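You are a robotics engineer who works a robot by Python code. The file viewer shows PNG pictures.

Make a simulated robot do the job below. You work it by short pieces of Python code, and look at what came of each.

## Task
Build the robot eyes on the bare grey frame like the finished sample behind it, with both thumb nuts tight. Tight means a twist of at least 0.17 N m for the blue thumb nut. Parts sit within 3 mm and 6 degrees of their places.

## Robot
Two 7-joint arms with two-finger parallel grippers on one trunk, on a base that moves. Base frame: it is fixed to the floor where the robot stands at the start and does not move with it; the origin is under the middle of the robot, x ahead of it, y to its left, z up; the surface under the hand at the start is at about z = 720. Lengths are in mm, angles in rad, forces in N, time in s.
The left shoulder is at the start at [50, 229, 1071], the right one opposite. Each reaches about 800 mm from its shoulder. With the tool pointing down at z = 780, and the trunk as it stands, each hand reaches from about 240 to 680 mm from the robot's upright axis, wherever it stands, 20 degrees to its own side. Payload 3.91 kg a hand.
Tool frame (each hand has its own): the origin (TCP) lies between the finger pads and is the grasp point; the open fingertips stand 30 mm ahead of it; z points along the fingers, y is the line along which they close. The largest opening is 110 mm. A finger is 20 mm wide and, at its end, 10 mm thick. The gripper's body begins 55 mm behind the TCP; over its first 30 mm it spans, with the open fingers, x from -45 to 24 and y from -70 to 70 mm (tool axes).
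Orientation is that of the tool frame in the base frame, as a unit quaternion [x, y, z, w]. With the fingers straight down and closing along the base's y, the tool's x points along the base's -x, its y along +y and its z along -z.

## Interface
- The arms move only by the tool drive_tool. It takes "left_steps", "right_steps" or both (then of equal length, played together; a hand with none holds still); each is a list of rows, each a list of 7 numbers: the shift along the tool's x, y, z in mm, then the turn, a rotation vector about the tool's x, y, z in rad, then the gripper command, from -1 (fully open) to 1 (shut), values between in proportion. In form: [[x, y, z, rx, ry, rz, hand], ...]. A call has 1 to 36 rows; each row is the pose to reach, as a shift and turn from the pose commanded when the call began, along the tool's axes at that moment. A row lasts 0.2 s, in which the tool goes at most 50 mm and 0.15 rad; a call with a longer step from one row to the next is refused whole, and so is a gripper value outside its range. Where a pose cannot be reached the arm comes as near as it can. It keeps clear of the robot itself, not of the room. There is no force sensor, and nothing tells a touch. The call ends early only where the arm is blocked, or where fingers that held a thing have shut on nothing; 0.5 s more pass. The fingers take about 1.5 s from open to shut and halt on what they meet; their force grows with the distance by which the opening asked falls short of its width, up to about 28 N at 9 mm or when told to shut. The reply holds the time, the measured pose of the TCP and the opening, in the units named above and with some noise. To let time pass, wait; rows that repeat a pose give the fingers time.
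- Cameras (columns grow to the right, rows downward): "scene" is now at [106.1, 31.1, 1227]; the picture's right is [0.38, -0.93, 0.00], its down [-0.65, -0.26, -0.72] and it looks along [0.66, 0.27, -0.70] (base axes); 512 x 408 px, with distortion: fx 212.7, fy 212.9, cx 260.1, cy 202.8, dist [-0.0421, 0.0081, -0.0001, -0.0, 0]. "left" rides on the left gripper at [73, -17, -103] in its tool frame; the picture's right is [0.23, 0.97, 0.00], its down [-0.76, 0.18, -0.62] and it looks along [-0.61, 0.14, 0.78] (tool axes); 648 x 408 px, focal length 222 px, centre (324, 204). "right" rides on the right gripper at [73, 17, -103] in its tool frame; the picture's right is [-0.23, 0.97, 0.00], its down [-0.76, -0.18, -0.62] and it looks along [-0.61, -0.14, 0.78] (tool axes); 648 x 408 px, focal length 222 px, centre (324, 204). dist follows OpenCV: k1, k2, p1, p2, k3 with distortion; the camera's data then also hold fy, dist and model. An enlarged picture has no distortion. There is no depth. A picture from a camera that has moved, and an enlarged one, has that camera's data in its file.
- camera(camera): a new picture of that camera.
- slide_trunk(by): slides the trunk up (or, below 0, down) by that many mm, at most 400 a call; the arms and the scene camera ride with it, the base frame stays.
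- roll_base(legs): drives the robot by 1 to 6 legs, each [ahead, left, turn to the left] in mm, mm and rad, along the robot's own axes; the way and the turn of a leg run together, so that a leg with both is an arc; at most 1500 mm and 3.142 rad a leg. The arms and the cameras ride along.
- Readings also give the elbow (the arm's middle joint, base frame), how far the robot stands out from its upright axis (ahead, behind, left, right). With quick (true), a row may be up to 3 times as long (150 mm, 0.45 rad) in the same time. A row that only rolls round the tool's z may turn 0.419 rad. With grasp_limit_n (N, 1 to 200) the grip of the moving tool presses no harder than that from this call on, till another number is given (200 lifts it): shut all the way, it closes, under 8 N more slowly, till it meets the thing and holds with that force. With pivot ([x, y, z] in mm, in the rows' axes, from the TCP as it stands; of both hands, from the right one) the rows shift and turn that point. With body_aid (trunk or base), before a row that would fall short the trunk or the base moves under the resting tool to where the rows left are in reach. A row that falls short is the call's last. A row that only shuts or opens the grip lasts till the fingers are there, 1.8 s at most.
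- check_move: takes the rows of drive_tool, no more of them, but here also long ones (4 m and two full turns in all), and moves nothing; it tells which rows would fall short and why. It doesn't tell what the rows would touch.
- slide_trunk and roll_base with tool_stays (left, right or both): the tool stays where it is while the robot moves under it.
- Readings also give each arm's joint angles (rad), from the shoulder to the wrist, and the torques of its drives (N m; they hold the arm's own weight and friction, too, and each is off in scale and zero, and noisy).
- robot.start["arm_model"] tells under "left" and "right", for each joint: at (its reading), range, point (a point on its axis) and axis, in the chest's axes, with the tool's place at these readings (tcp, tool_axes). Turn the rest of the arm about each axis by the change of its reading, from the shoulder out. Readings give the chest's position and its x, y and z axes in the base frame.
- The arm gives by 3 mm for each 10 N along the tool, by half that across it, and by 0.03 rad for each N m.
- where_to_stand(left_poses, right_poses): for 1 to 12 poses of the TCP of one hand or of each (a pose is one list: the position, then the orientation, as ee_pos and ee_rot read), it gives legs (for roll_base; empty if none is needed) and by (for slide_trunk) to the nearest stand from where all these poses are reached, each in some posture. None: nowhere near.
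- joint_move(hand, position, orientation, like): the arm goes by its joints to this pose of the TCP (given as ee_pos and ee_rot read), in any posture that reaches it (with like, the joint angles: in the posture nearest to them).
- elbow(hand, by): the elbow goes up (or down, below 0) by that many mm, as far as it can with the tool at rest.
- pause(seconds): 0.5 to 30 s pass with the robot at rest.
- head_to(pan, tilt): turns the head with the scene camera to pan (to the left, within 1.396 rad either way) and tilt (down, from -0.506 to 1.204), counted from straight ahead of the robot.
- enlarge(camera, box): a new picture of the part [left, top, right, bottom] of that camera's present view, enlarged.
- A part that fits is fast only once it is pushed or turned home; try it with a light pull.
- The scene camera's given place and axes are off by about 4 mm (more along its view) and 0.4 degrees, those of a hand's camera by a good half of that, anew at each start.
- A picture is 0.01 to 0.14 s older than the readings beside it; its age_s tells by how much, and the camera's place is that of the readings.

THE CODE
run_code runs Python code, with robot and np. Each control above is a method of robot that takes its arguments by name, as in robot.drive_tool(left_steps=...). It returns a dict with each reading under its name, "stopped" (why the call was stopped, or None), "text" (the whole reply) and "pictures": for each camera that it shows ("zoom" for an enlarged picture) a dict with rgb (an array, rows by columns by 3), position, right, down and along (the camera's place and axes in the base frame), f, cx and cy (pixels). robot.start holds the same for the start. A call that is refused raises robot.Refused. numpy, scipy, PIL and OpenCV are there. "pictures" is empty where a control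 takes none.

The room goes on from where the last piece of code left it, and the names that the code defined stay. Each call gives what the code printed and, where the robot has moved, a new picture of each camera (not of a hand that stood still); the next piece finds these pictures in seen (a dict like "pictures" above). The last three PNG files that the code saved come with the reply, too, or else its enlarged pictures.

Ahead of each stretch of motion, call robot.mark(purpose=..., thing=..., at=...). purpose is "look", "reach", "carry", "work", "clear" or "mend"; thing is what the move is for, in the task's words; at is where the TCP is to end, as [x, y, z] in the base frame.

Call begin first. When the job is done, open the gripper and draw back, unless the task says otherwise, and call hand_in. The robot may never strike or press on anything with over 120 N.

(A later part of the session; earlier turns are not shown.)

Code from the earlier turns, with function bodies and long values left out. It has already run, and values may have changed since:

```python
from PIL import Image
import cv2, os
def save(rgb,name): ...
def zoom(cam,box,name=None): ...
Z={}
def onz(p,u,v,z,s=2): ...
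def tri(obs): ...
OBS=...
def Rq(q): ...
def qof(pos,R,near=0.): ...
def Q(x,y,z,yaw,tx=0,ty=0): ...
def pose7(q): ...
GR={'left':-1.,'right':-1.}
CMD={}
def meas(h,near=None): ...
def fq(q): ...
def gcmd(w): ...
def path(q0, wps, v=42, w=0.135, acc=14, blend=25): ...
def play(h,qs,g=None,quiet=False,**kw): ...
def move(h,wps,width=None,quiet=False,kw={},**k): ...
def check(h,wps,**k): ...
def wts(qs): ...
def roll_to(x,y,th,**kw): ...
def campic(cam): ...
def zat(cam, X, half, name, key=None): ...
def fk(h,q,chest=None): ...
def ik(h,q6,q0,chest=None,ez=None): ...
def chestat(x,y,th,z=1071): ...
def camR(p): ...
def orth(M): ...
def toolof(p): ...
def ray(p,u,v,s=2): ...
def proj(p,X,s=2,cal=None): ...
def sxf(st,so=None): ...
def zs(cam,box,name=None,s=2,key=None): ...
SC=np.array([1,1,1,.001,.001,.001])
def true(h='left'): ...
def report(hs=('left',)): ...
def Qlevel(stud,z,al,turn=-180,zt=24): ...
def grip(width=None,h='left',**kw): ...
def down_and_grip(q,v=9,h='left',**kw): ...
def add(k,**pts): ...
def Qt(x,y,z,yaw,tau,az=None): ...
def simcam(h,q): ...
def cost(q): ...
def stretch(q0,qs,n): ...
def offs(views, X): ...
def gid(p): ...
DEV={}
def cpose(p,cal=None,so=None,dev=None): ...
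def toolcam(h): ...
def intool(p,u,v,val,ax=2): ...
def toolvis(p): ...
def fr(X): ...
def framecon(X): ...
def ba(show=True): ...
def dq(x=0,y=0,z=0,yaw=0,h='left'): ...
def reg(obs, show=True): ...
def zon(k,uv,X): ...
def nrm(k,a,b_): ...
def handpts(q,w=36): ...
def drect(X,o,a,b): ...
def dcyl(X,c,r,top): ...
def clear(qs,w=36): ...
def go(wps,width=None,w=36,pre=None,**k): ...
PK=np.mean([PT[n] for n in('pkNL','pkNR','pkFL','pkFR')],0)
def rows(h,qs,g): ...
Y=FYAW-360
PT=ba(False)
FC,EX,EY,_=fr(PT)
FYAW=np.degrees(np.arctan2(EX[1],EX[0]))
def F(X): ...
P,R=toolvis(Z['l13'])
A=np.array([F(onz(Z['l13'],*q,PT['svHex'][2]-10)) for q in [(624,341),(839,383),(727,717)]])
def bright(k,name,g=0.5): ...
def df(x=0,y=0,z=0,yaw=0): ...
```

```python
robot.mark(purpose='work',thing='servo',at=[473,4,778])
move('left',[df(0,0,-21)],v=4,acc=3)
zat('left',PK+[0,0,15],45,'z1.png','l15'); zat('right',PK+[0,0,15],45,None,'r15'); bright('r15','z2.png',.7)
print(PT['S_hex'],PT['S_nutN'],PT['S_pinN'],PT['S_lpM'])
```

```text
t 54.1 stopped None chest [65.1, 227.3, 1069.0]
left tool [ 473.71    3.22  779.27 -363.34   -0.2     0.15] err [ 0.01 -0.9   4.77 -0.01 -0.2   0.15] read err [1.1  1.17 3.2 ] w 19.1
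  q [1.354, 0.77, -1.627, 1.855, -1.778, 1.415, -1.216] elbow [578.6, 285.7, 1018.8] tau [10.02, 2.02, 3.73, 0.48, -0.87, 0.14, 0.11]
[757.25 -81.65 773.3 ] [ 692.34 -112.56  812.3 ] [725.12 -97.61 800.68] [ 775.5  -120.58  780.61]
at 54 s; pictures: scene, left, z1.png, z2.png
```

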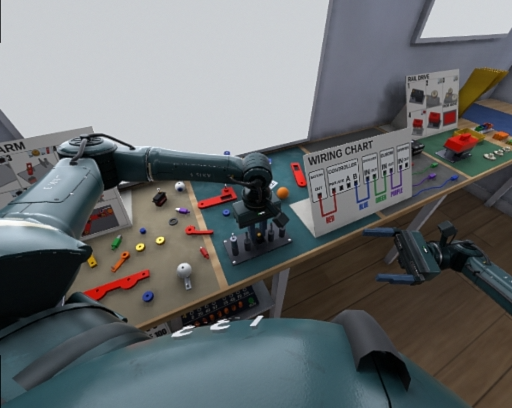

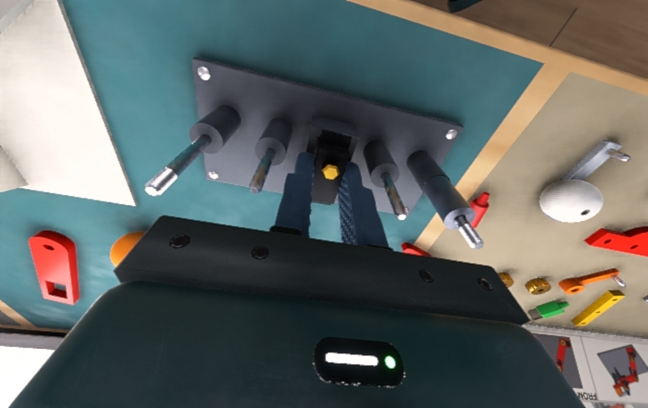

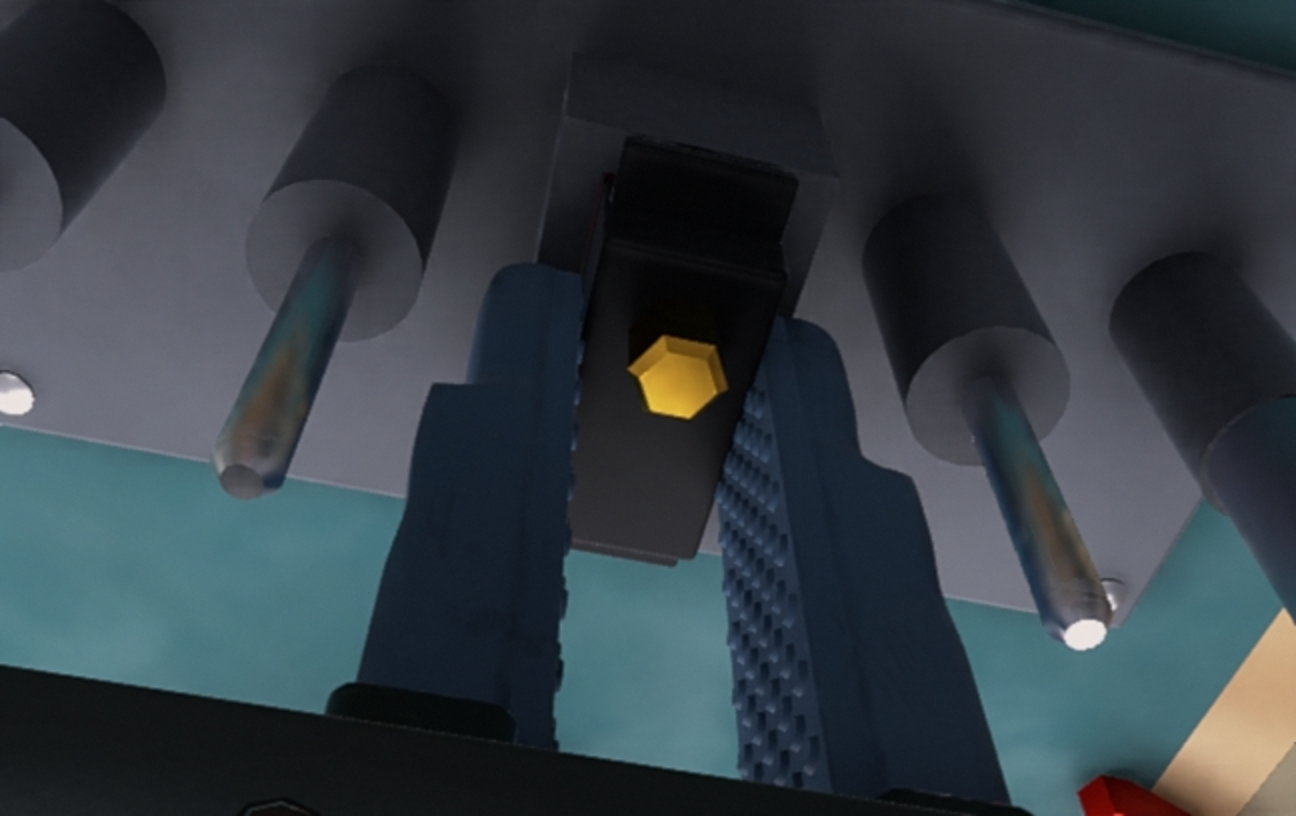

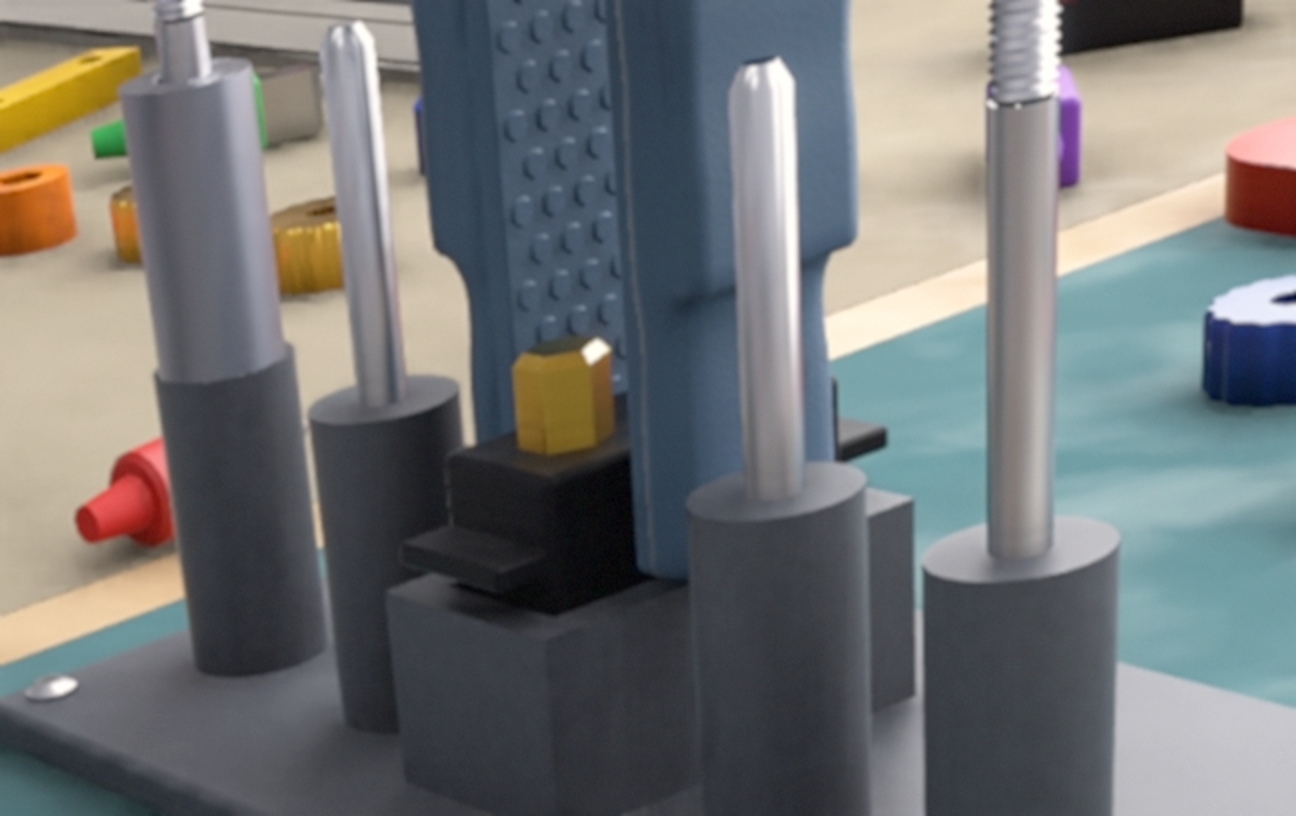

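```python
reg({'r15':dict(pinL=(347,24),pinR=(762,61),pkoNL=(387,590),pkoNR=(548,638))})
reg({'l15':dict(pinR=(241,482),pinL=(1085,634),pkoNR=(566,114),pkoNL=(838,180))})
P,R=toolvis(Z['l15']); print('tool',F(P),'hex',F(tri([('l15',678,385),('r15',560,345)])[0]))
p=Z['l6_sample']; 
zat('scene',PT['S_hex']+[0,0,-15],40,None,'s15'); bright('s15','z1.png',.45)
zat('scene',PK+[-10,0,5],35,None,'s15b'); bright('s15b','z2.png',.45)
bright('l6_sample','z3.png',.45)
```

```text
reg ['r15'] [-0.52 -0.86 -0.07  0.18  0.36 -0.19] res [ 0.2 -0.5  0.5 -0.3  0.2  0.1 -0.9  0.9]
reg ['l15'] [-0.1   1.5  -0.62  0.63  0.01  0.01] res [ 0.1 -0.7 -0.5  0.2 -0.8  1.1  1.5 -0.6]
tool [ 11.17   0.56 778.66] hex [  0.38   0.46 770.79]
at 54 s; pictures: z1.png, z2.png, z3.png
```

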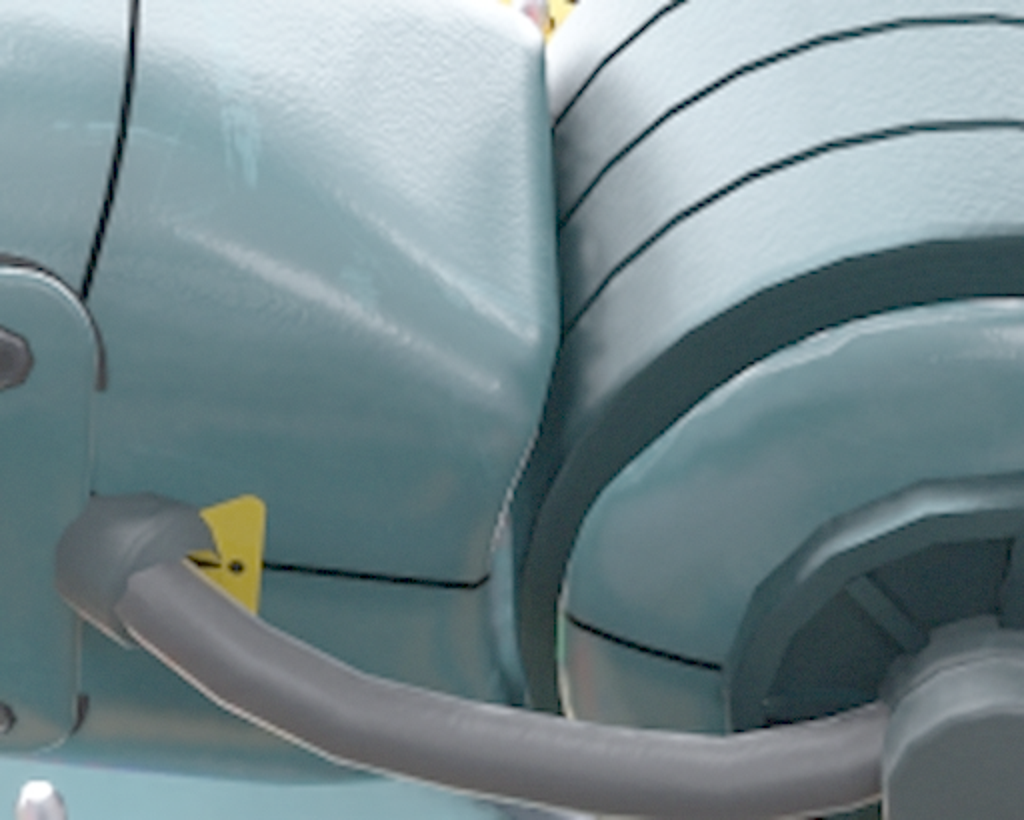

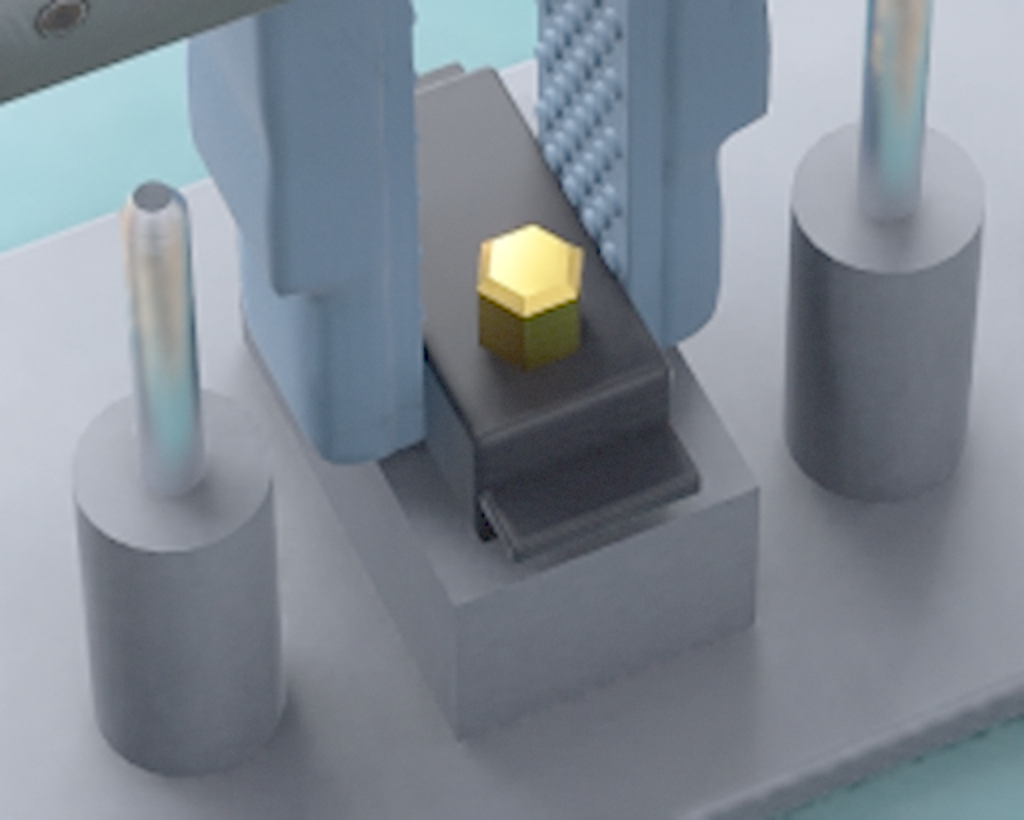

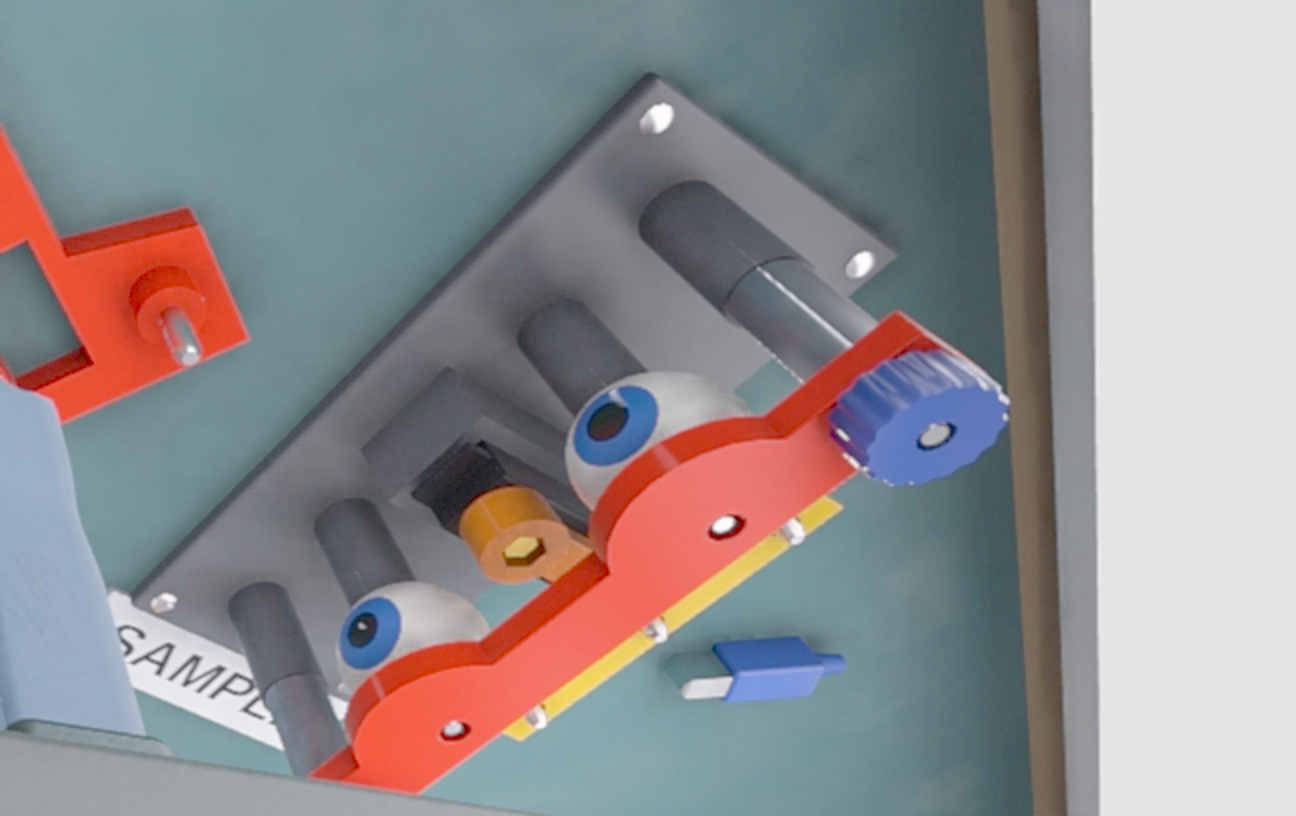

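```python
robot.mark(purpose='work',thing='servo',at=[473,4,780])
move('left',[df(0,0,5.7)],v=4,acc=4)
zat('right',PK+[0,0,15],45,None,'r16'); bright('r16','z2.png',.7)
```

```text
t 55.1 stopped None chest [66.5, 226.1, 1068.9]
left tool [ 472.88    4.1   781.31 -363.4    -0.06    0.06] err [-0.82 -0.03  1.11 -0.07 -0.06  0.06] read err [-0.2   0.57  1.8 ] w 19.1
  q [1.36, 0.77, -1.623, 1.864, -1.777, 1.422, -1.208] elbow [576.4, 285.2, 1019.9] tau [11.49, 1.93, 5.79, 2.11, -0.01, 0.14, 0.16]
at 55 s; pictures: scene, z2.png
```

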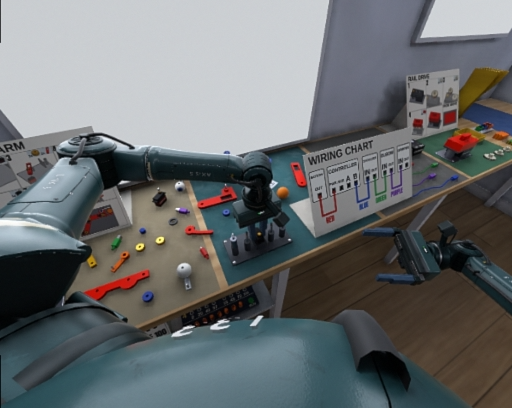

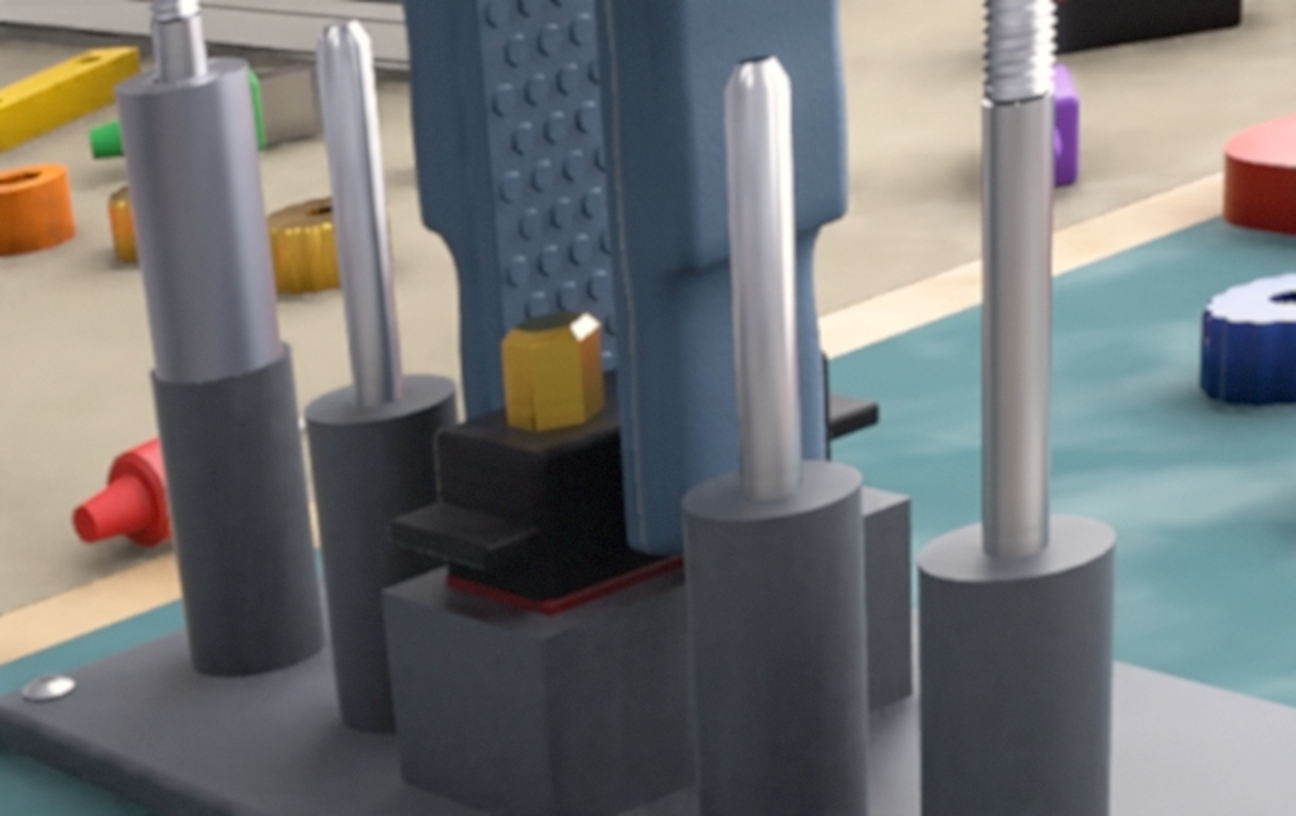

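```python
robot.mark(purpose='work',thing='servo',at=[473,4,778])
move('left',[df(0,0,-11.3)],v=4,acc=4)
zat('right',PK+[0,0,15],45,None,'r17'); bright('r17','z1.png',.7)
move('left',[df(0,0,10.2)],v=5,acc=4)
zat('right',PK+[0,0,15],45,None,'r18'); bright('r18','z2.png',.7)
```

```text
t 56.0 stopped None chest [66.2, 226.7, 1070.6]
left tool [ 474.25    3.92  779.25 -363.3     0.04   -0.11] err [ 0.56 -0.21 10.35  0.04  0.04 -0.11] read err [0.6  0.37 9.9 ] w 19.1
  q [1.353, 0.763, -1.627, 1.852, -1.782, 1.421, -1.211] elbow [575.3, 284.5, 1017.3] tau [5.77, 0.06, 1.76, 0.51, -0.48, -0.87, 0.09]
t 57.6 stopped None chest [65.8, 225.4, 1070.1]
left tool [ 473.96    4.37  780.23 -363.48    0.03    0.14] err [ 0.26  0.24  1.13 -0.15  0.03  0.14] read err [-0.5   0.07  2.1 ] w 19.1
  q [1.358, 0.768, -1.621, 1.859, -1.777, 1.424, -1.211] elbow [576.2, 282.5, 1019.7] tau [11.5, 1.78, 6.01, 1.85, 0.01, -0.03, 0.1]
at 58 s; pictures: scene, z1.png, z2.png
```

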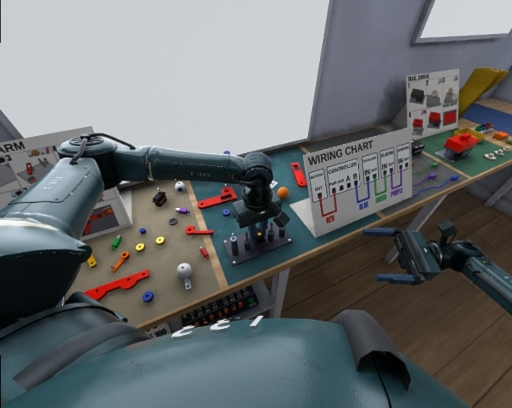

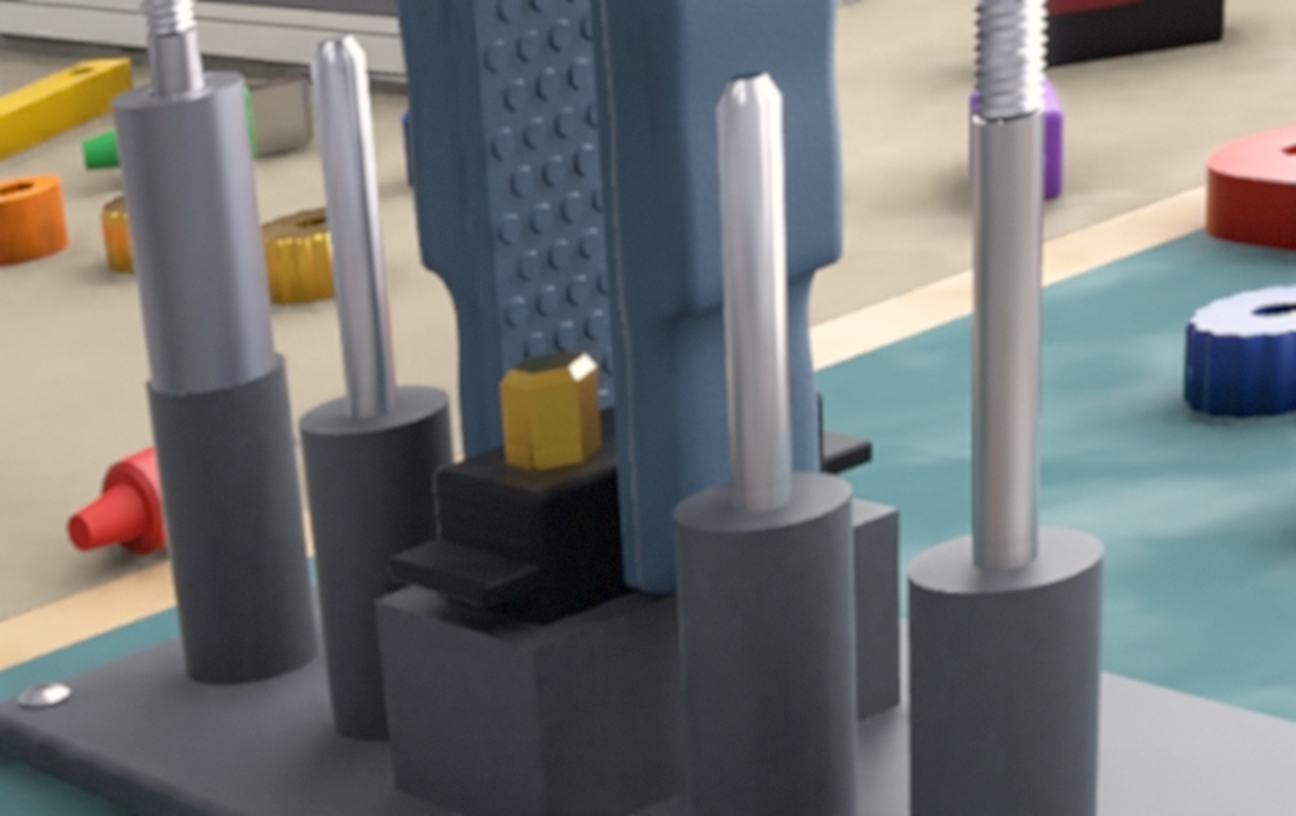

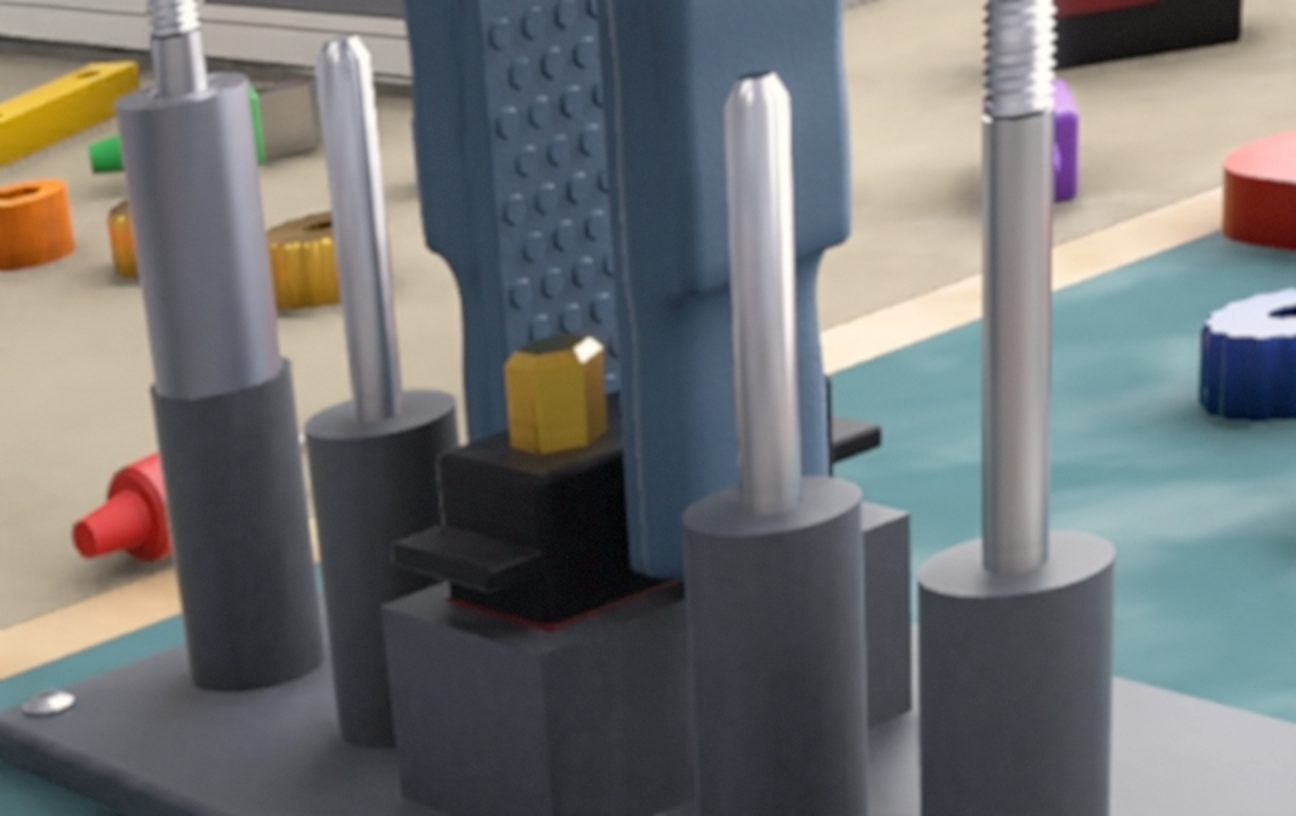

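```python
reg({'s15b':dict(pinL=(152,197),pkoNL=(456,604),pkoNR=(759,487))})
tabs=[tri(o) for o in ([('s15b',519,556),('r15',405,542),('l15',797,181)],[('s15b',699,478),('r15',500,569),('l15',626,143)],[('s15b',476,440),('r15',448,456),('l15',786,276)],[('s15b',669,367),('l15',606,240),('r15',550,482)])]
print([(F(x),r) for x,r in tabs])
SCn=(PT['S_pinN']+PT['S_pinF'])/2; sey=(PT['S_nutF']-PT['S_nutN'])*[1,1,0]; sey/=np.linalg.norm(sey); sex=np.array([sey[1],-sey[0],0])
def toS(f): return np.r_[(SCn+sex*f[0]+sey*f[1])[:2],f[2]]
def SF(X): return np.array([(X-SCn)@sex,(X-SCn)@sey,X[2]])
print('sample link pins',[SF(PT[n]) for n in('S_lpN','S_lpM','S_lpF')])
def overlay(k,pts,name,g=.45,crop=None):
    im=(255*(Z[k]['rgb']/255.)**g).astype(np.uint8); im=cv2.resize(im,None,fx=4,fy=4,interpolation=cv2.INTER_CUBIC); uv=np.array([proj(Z[k],X,4) for X in pts])
    for u_,v_ in uv: cv2.circle(im,(int(u_),int(v_)),3,(0,255,0),-1)
    c=uv.mean(0).astype(int); h=crop or 250; im=im[max(0,c[1]-h):c[1]+h,max(0,c[0]-h):c[0]+h]; save(cv2.resize(im,None,fx=450/h,fy=450/h),name)
pts=[toS(F(x)) for x,r in tabs]+[toS(F(PT[n])) for n in('pkoNL','pkoNR')]
overlay('l_sample',pts,'z1.png'); overlay('s_sample',pts,'z2.png'); overlay('s6_sample',pts,'z3.png',crop=130)
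```

```text
reg ['s15b'] [-0.08  0.38  0.07  0.19  0.03  0.1 ] res [ 0.2 -0.3 -1.   1.1  0.8 -0.8]
[(array([-16.4 ,   9.5 , 753.37]), array([0.43, 0.36, 0.08])), (array([-16.17,  -8.78, 753.51]), array([0.16, 0.14, 0.14])), (array([ -8.86,  10.02, 760.69]), array([0.24, 0.16, 0.16])), (array([ -8.75,  -9.13, 760.66]), array([0.07, 0.16, 0.23]))]
sample link pins [array([ 42.1 , -35.8 , 780.69]), array([ 42.05,   0.22, 780.61]), array([ 42.21,  36.41, 780.64])]
at 58 s; pictures: z1.png, z2.png, z3.png
```

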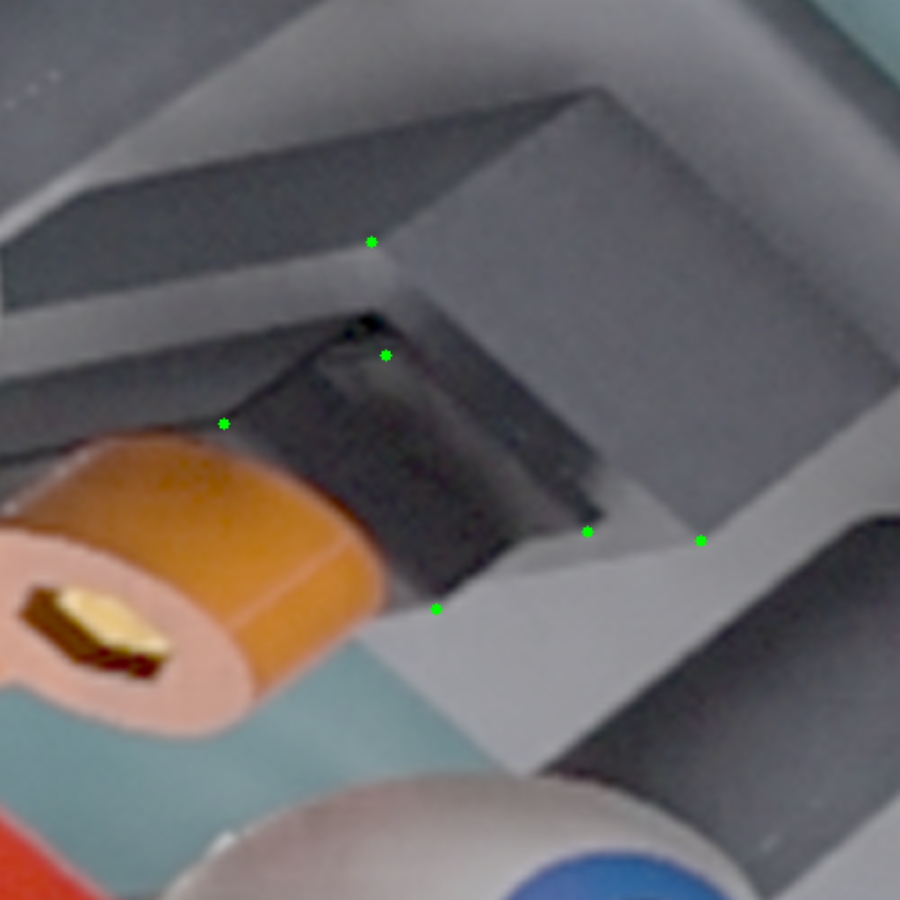

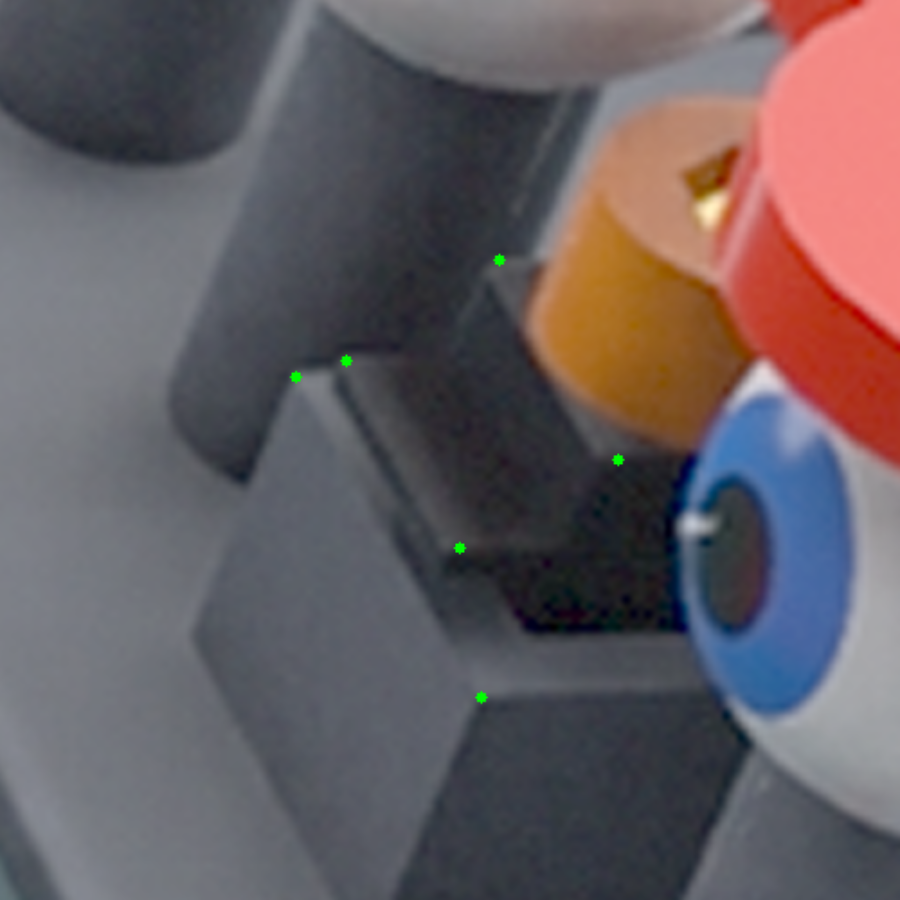

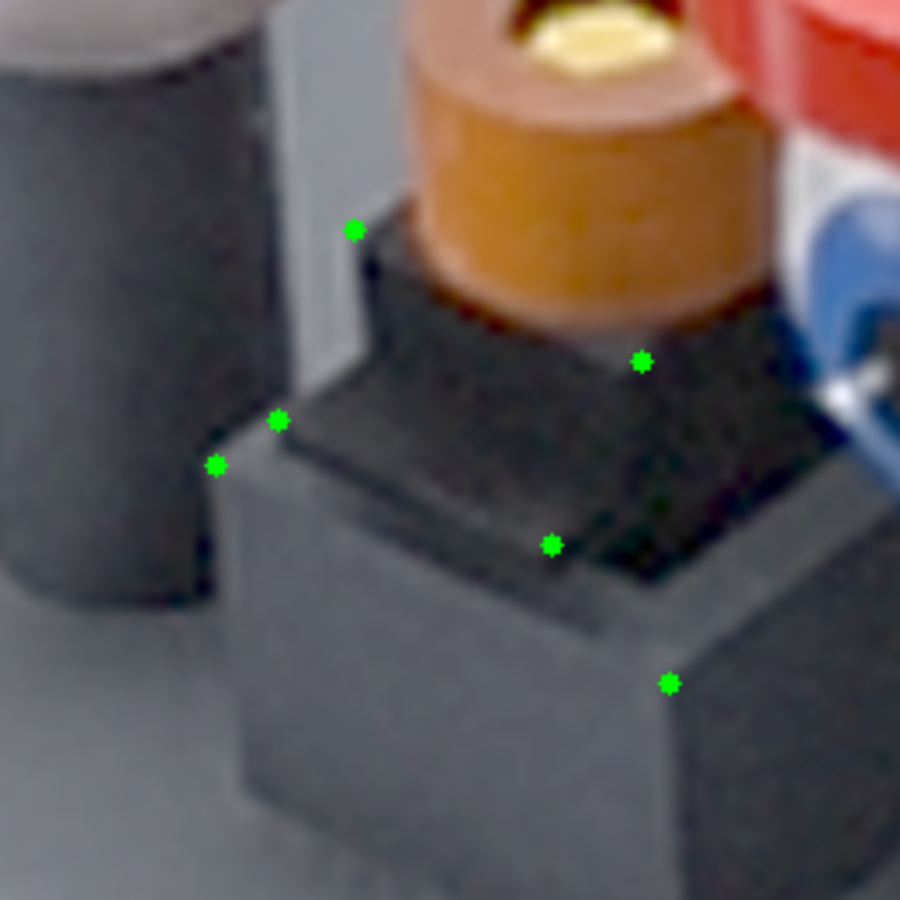

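```python
def release(width,dz=0.):
    qs=[dq(0,0,dz)]*2 if dz else [dq()]; return play('left',qs,([GR['left']] if dz else [])+[gcmd(width)],quiet=True)
hh=PT['hornHex']; ha=np.degrees(np.arctan2(*(PT['hornPin']-hh)[1::-1])); print(hh,ha)
robot.mark(purpose='clear',thing='servo',at=[473,4,860]); release(28,-1.8)
robot.mark(purpose='reach',thing='orange horn',at=[float(hh[0]),float(hh[1]),752])
go([dq(0,0,90),Q(hh[0]-10,hh[1]-30,835,ha-360-8),Q(hh[0],hh[1],805,ha-360),Q(hh[0],hh[1],778,ha-360)],v=[20,42,25,12],w=28,acc=10,blend=22)
zat('left',hh+[-8,8,0],45,'z1.png','l19'); zat('right',PK+[0,0,15],45,None,'r19'); bright('r19','z2.png',.7); zat('scene',PK+[0,0,15],60,'z3.png','s19')
```

```text
[601.73 347.33 731.18] 132.71503028401847
clear: poster 93 chart 97 studs 4 jig 109 sample 177 minz 748
27 every row is in reach
t 64.7 stopped None chest [65.5, 227.4, 1070.6]
left tool [ 600.68  347.06  779.69 -227.28   -0.26   -0.02] err [-1.05 -0.27  1.69  0.01 -0.26 -0.02] read err [1.07 1.37 1.6 ] w 28.2
  q [1.349, 1.89, -1.765, 2.079, -1.709, 1.183, 0.262] elbow [457.7, 581.8, 1083.4] tau [1.36, 3.95, 4.58, 1.3, -0.13, -0.12, 0.05]
at 65 s; pictures: scene, left, z1.png, z2.png, z3.png
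```

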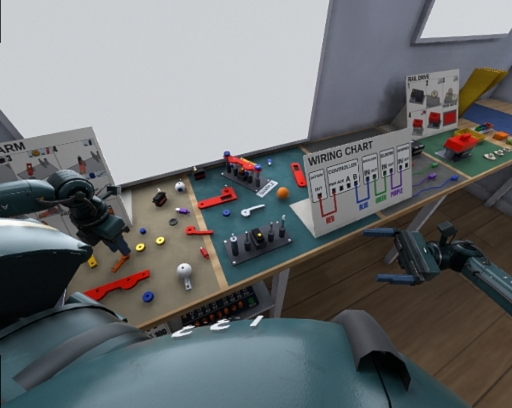

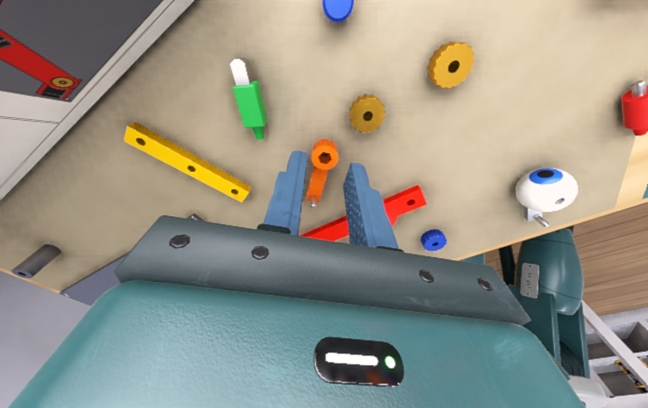

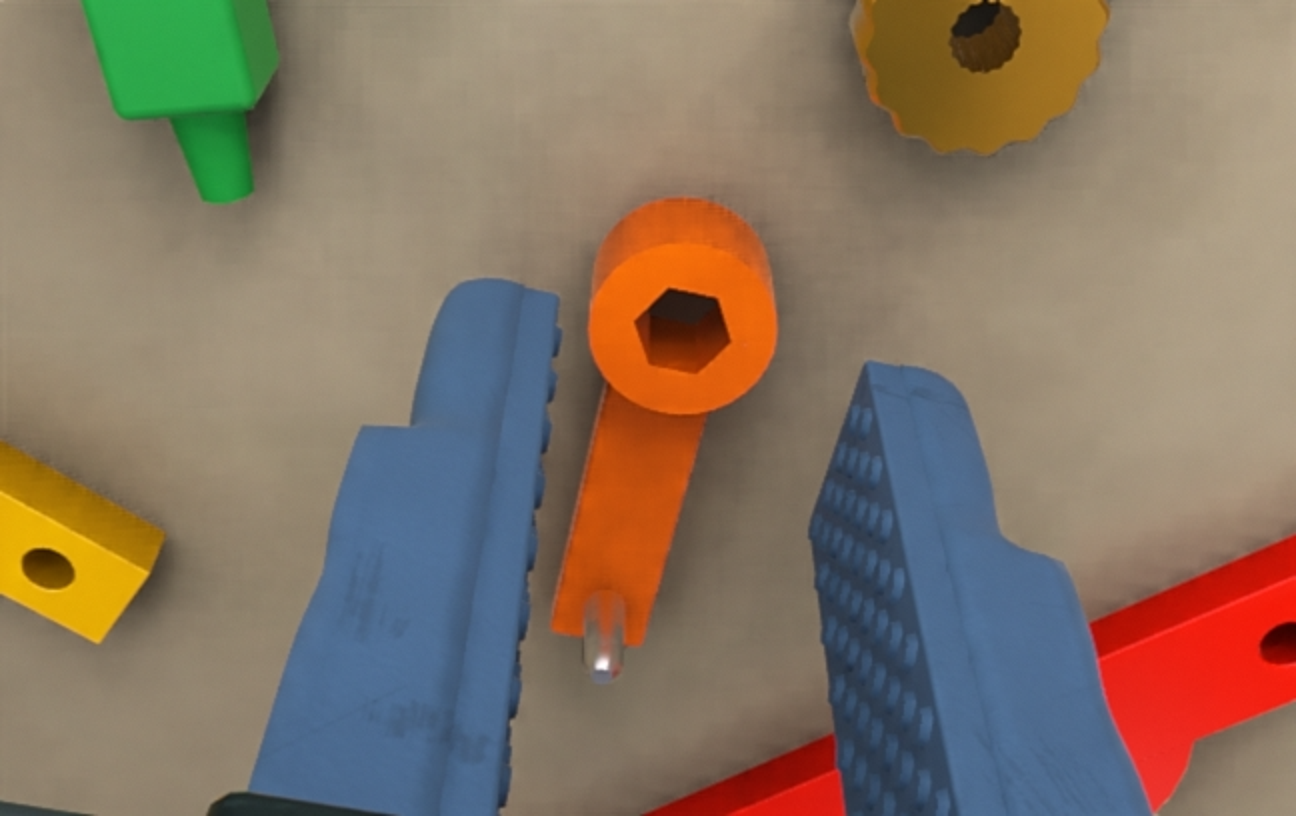

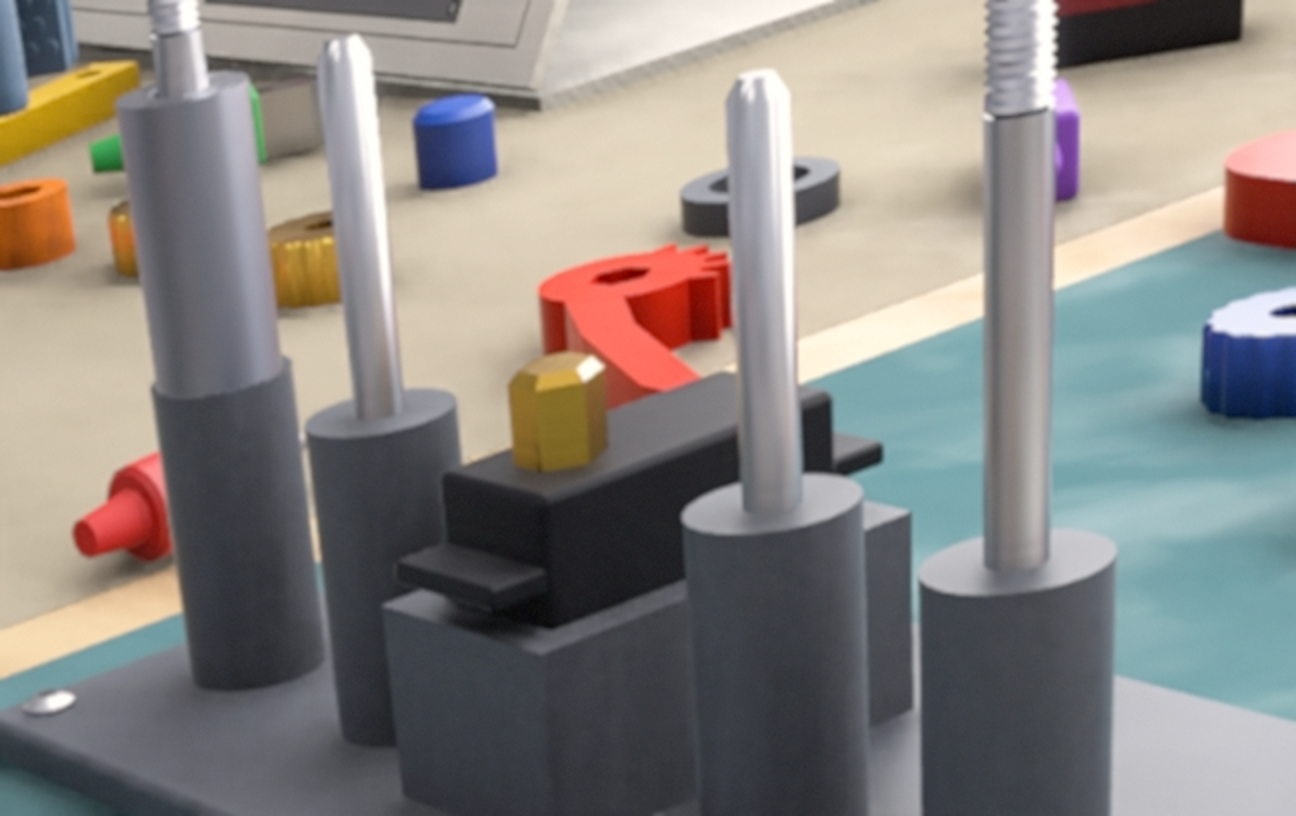

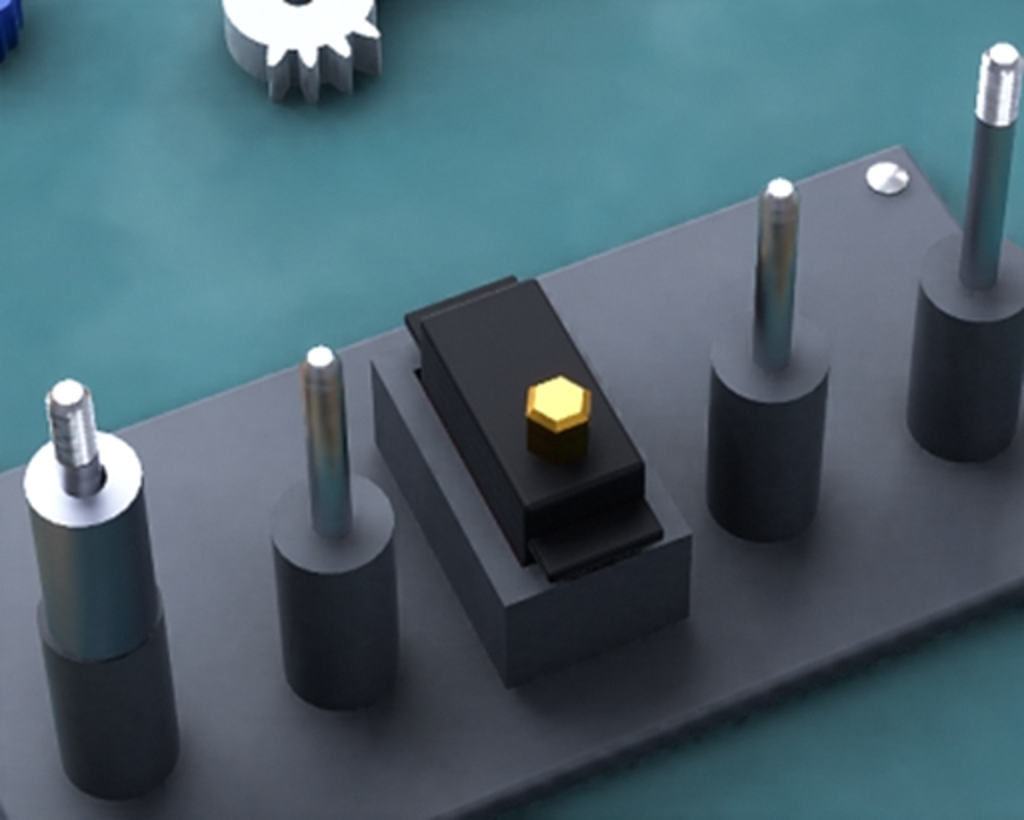

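```python
add('l19',hornHex=(682.7,330.7),hornPin=(602,676),linkH1=(48,569))
add('s19',studL=(68,392),pinL=(320,356),pinR=(780,188),studR=(1002,54),hex=(558.5,399),scrFR=(887,178),pkoNL=(505,606),pkoNR=(692,534))
add('r19',pinL=(344,38),pinR=(759,73),hex=(556,360),pkoNL=(383,603),pkoNR=(544,654))
zs('left',[400,140,600,270],'z3.png',key='l19b')
a=intool(Z['l19'],682.7,330.7,47.7); b=intool(Z['l19'],602,676,40.5); print(a,b,np.degrees(np.arctan2(*(a-b)[1::-1])))
def dt(x=0,y=0,z=0,yaw=0): v=Rq(CMD['left'])@[x,y,0]; return dq(v[0],v[1],z,yaw)
assert np.hypot(a[0],a[1])<3
robot.mark(purpose='reach',thing='orange horn',at=[float(hh[0]),float(hh[1]),752])
down_and_grip(dt(a[0],a[1],-26.5))
zat('left',hh+[-8,8,0],36,'z1.png','l20'); zat('right',hh+[0,0,0],50,'z2.png','r20')
```

```text
[-0.25 -0.75 47.7 ] [-42.94  -0.65  40.5 ] -0.13424764583717222
t 66.5 stopped None chest [65.5, 227.5, 1070.6]
left tool [ 601.78  346.96  752.43 -227.33   -0.23   -0.  ] err [-0.33 -1.07  0.93 -0.04 -0.23 -0.  ] read err [ 1.29 -0.33  0.6 ] w 19.7
  q [1.312, 1.845, -1.822, 2.039, -1.742, 1.091, 0.278] elbow [465.5, 576.9, 1082.3] tau [2.28, 3.4, 4.92, 1.53, -0.05, -0.07, 0.12]
at 67 s; pictures: scene, left, z3.png, z1.png, z2.png
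```

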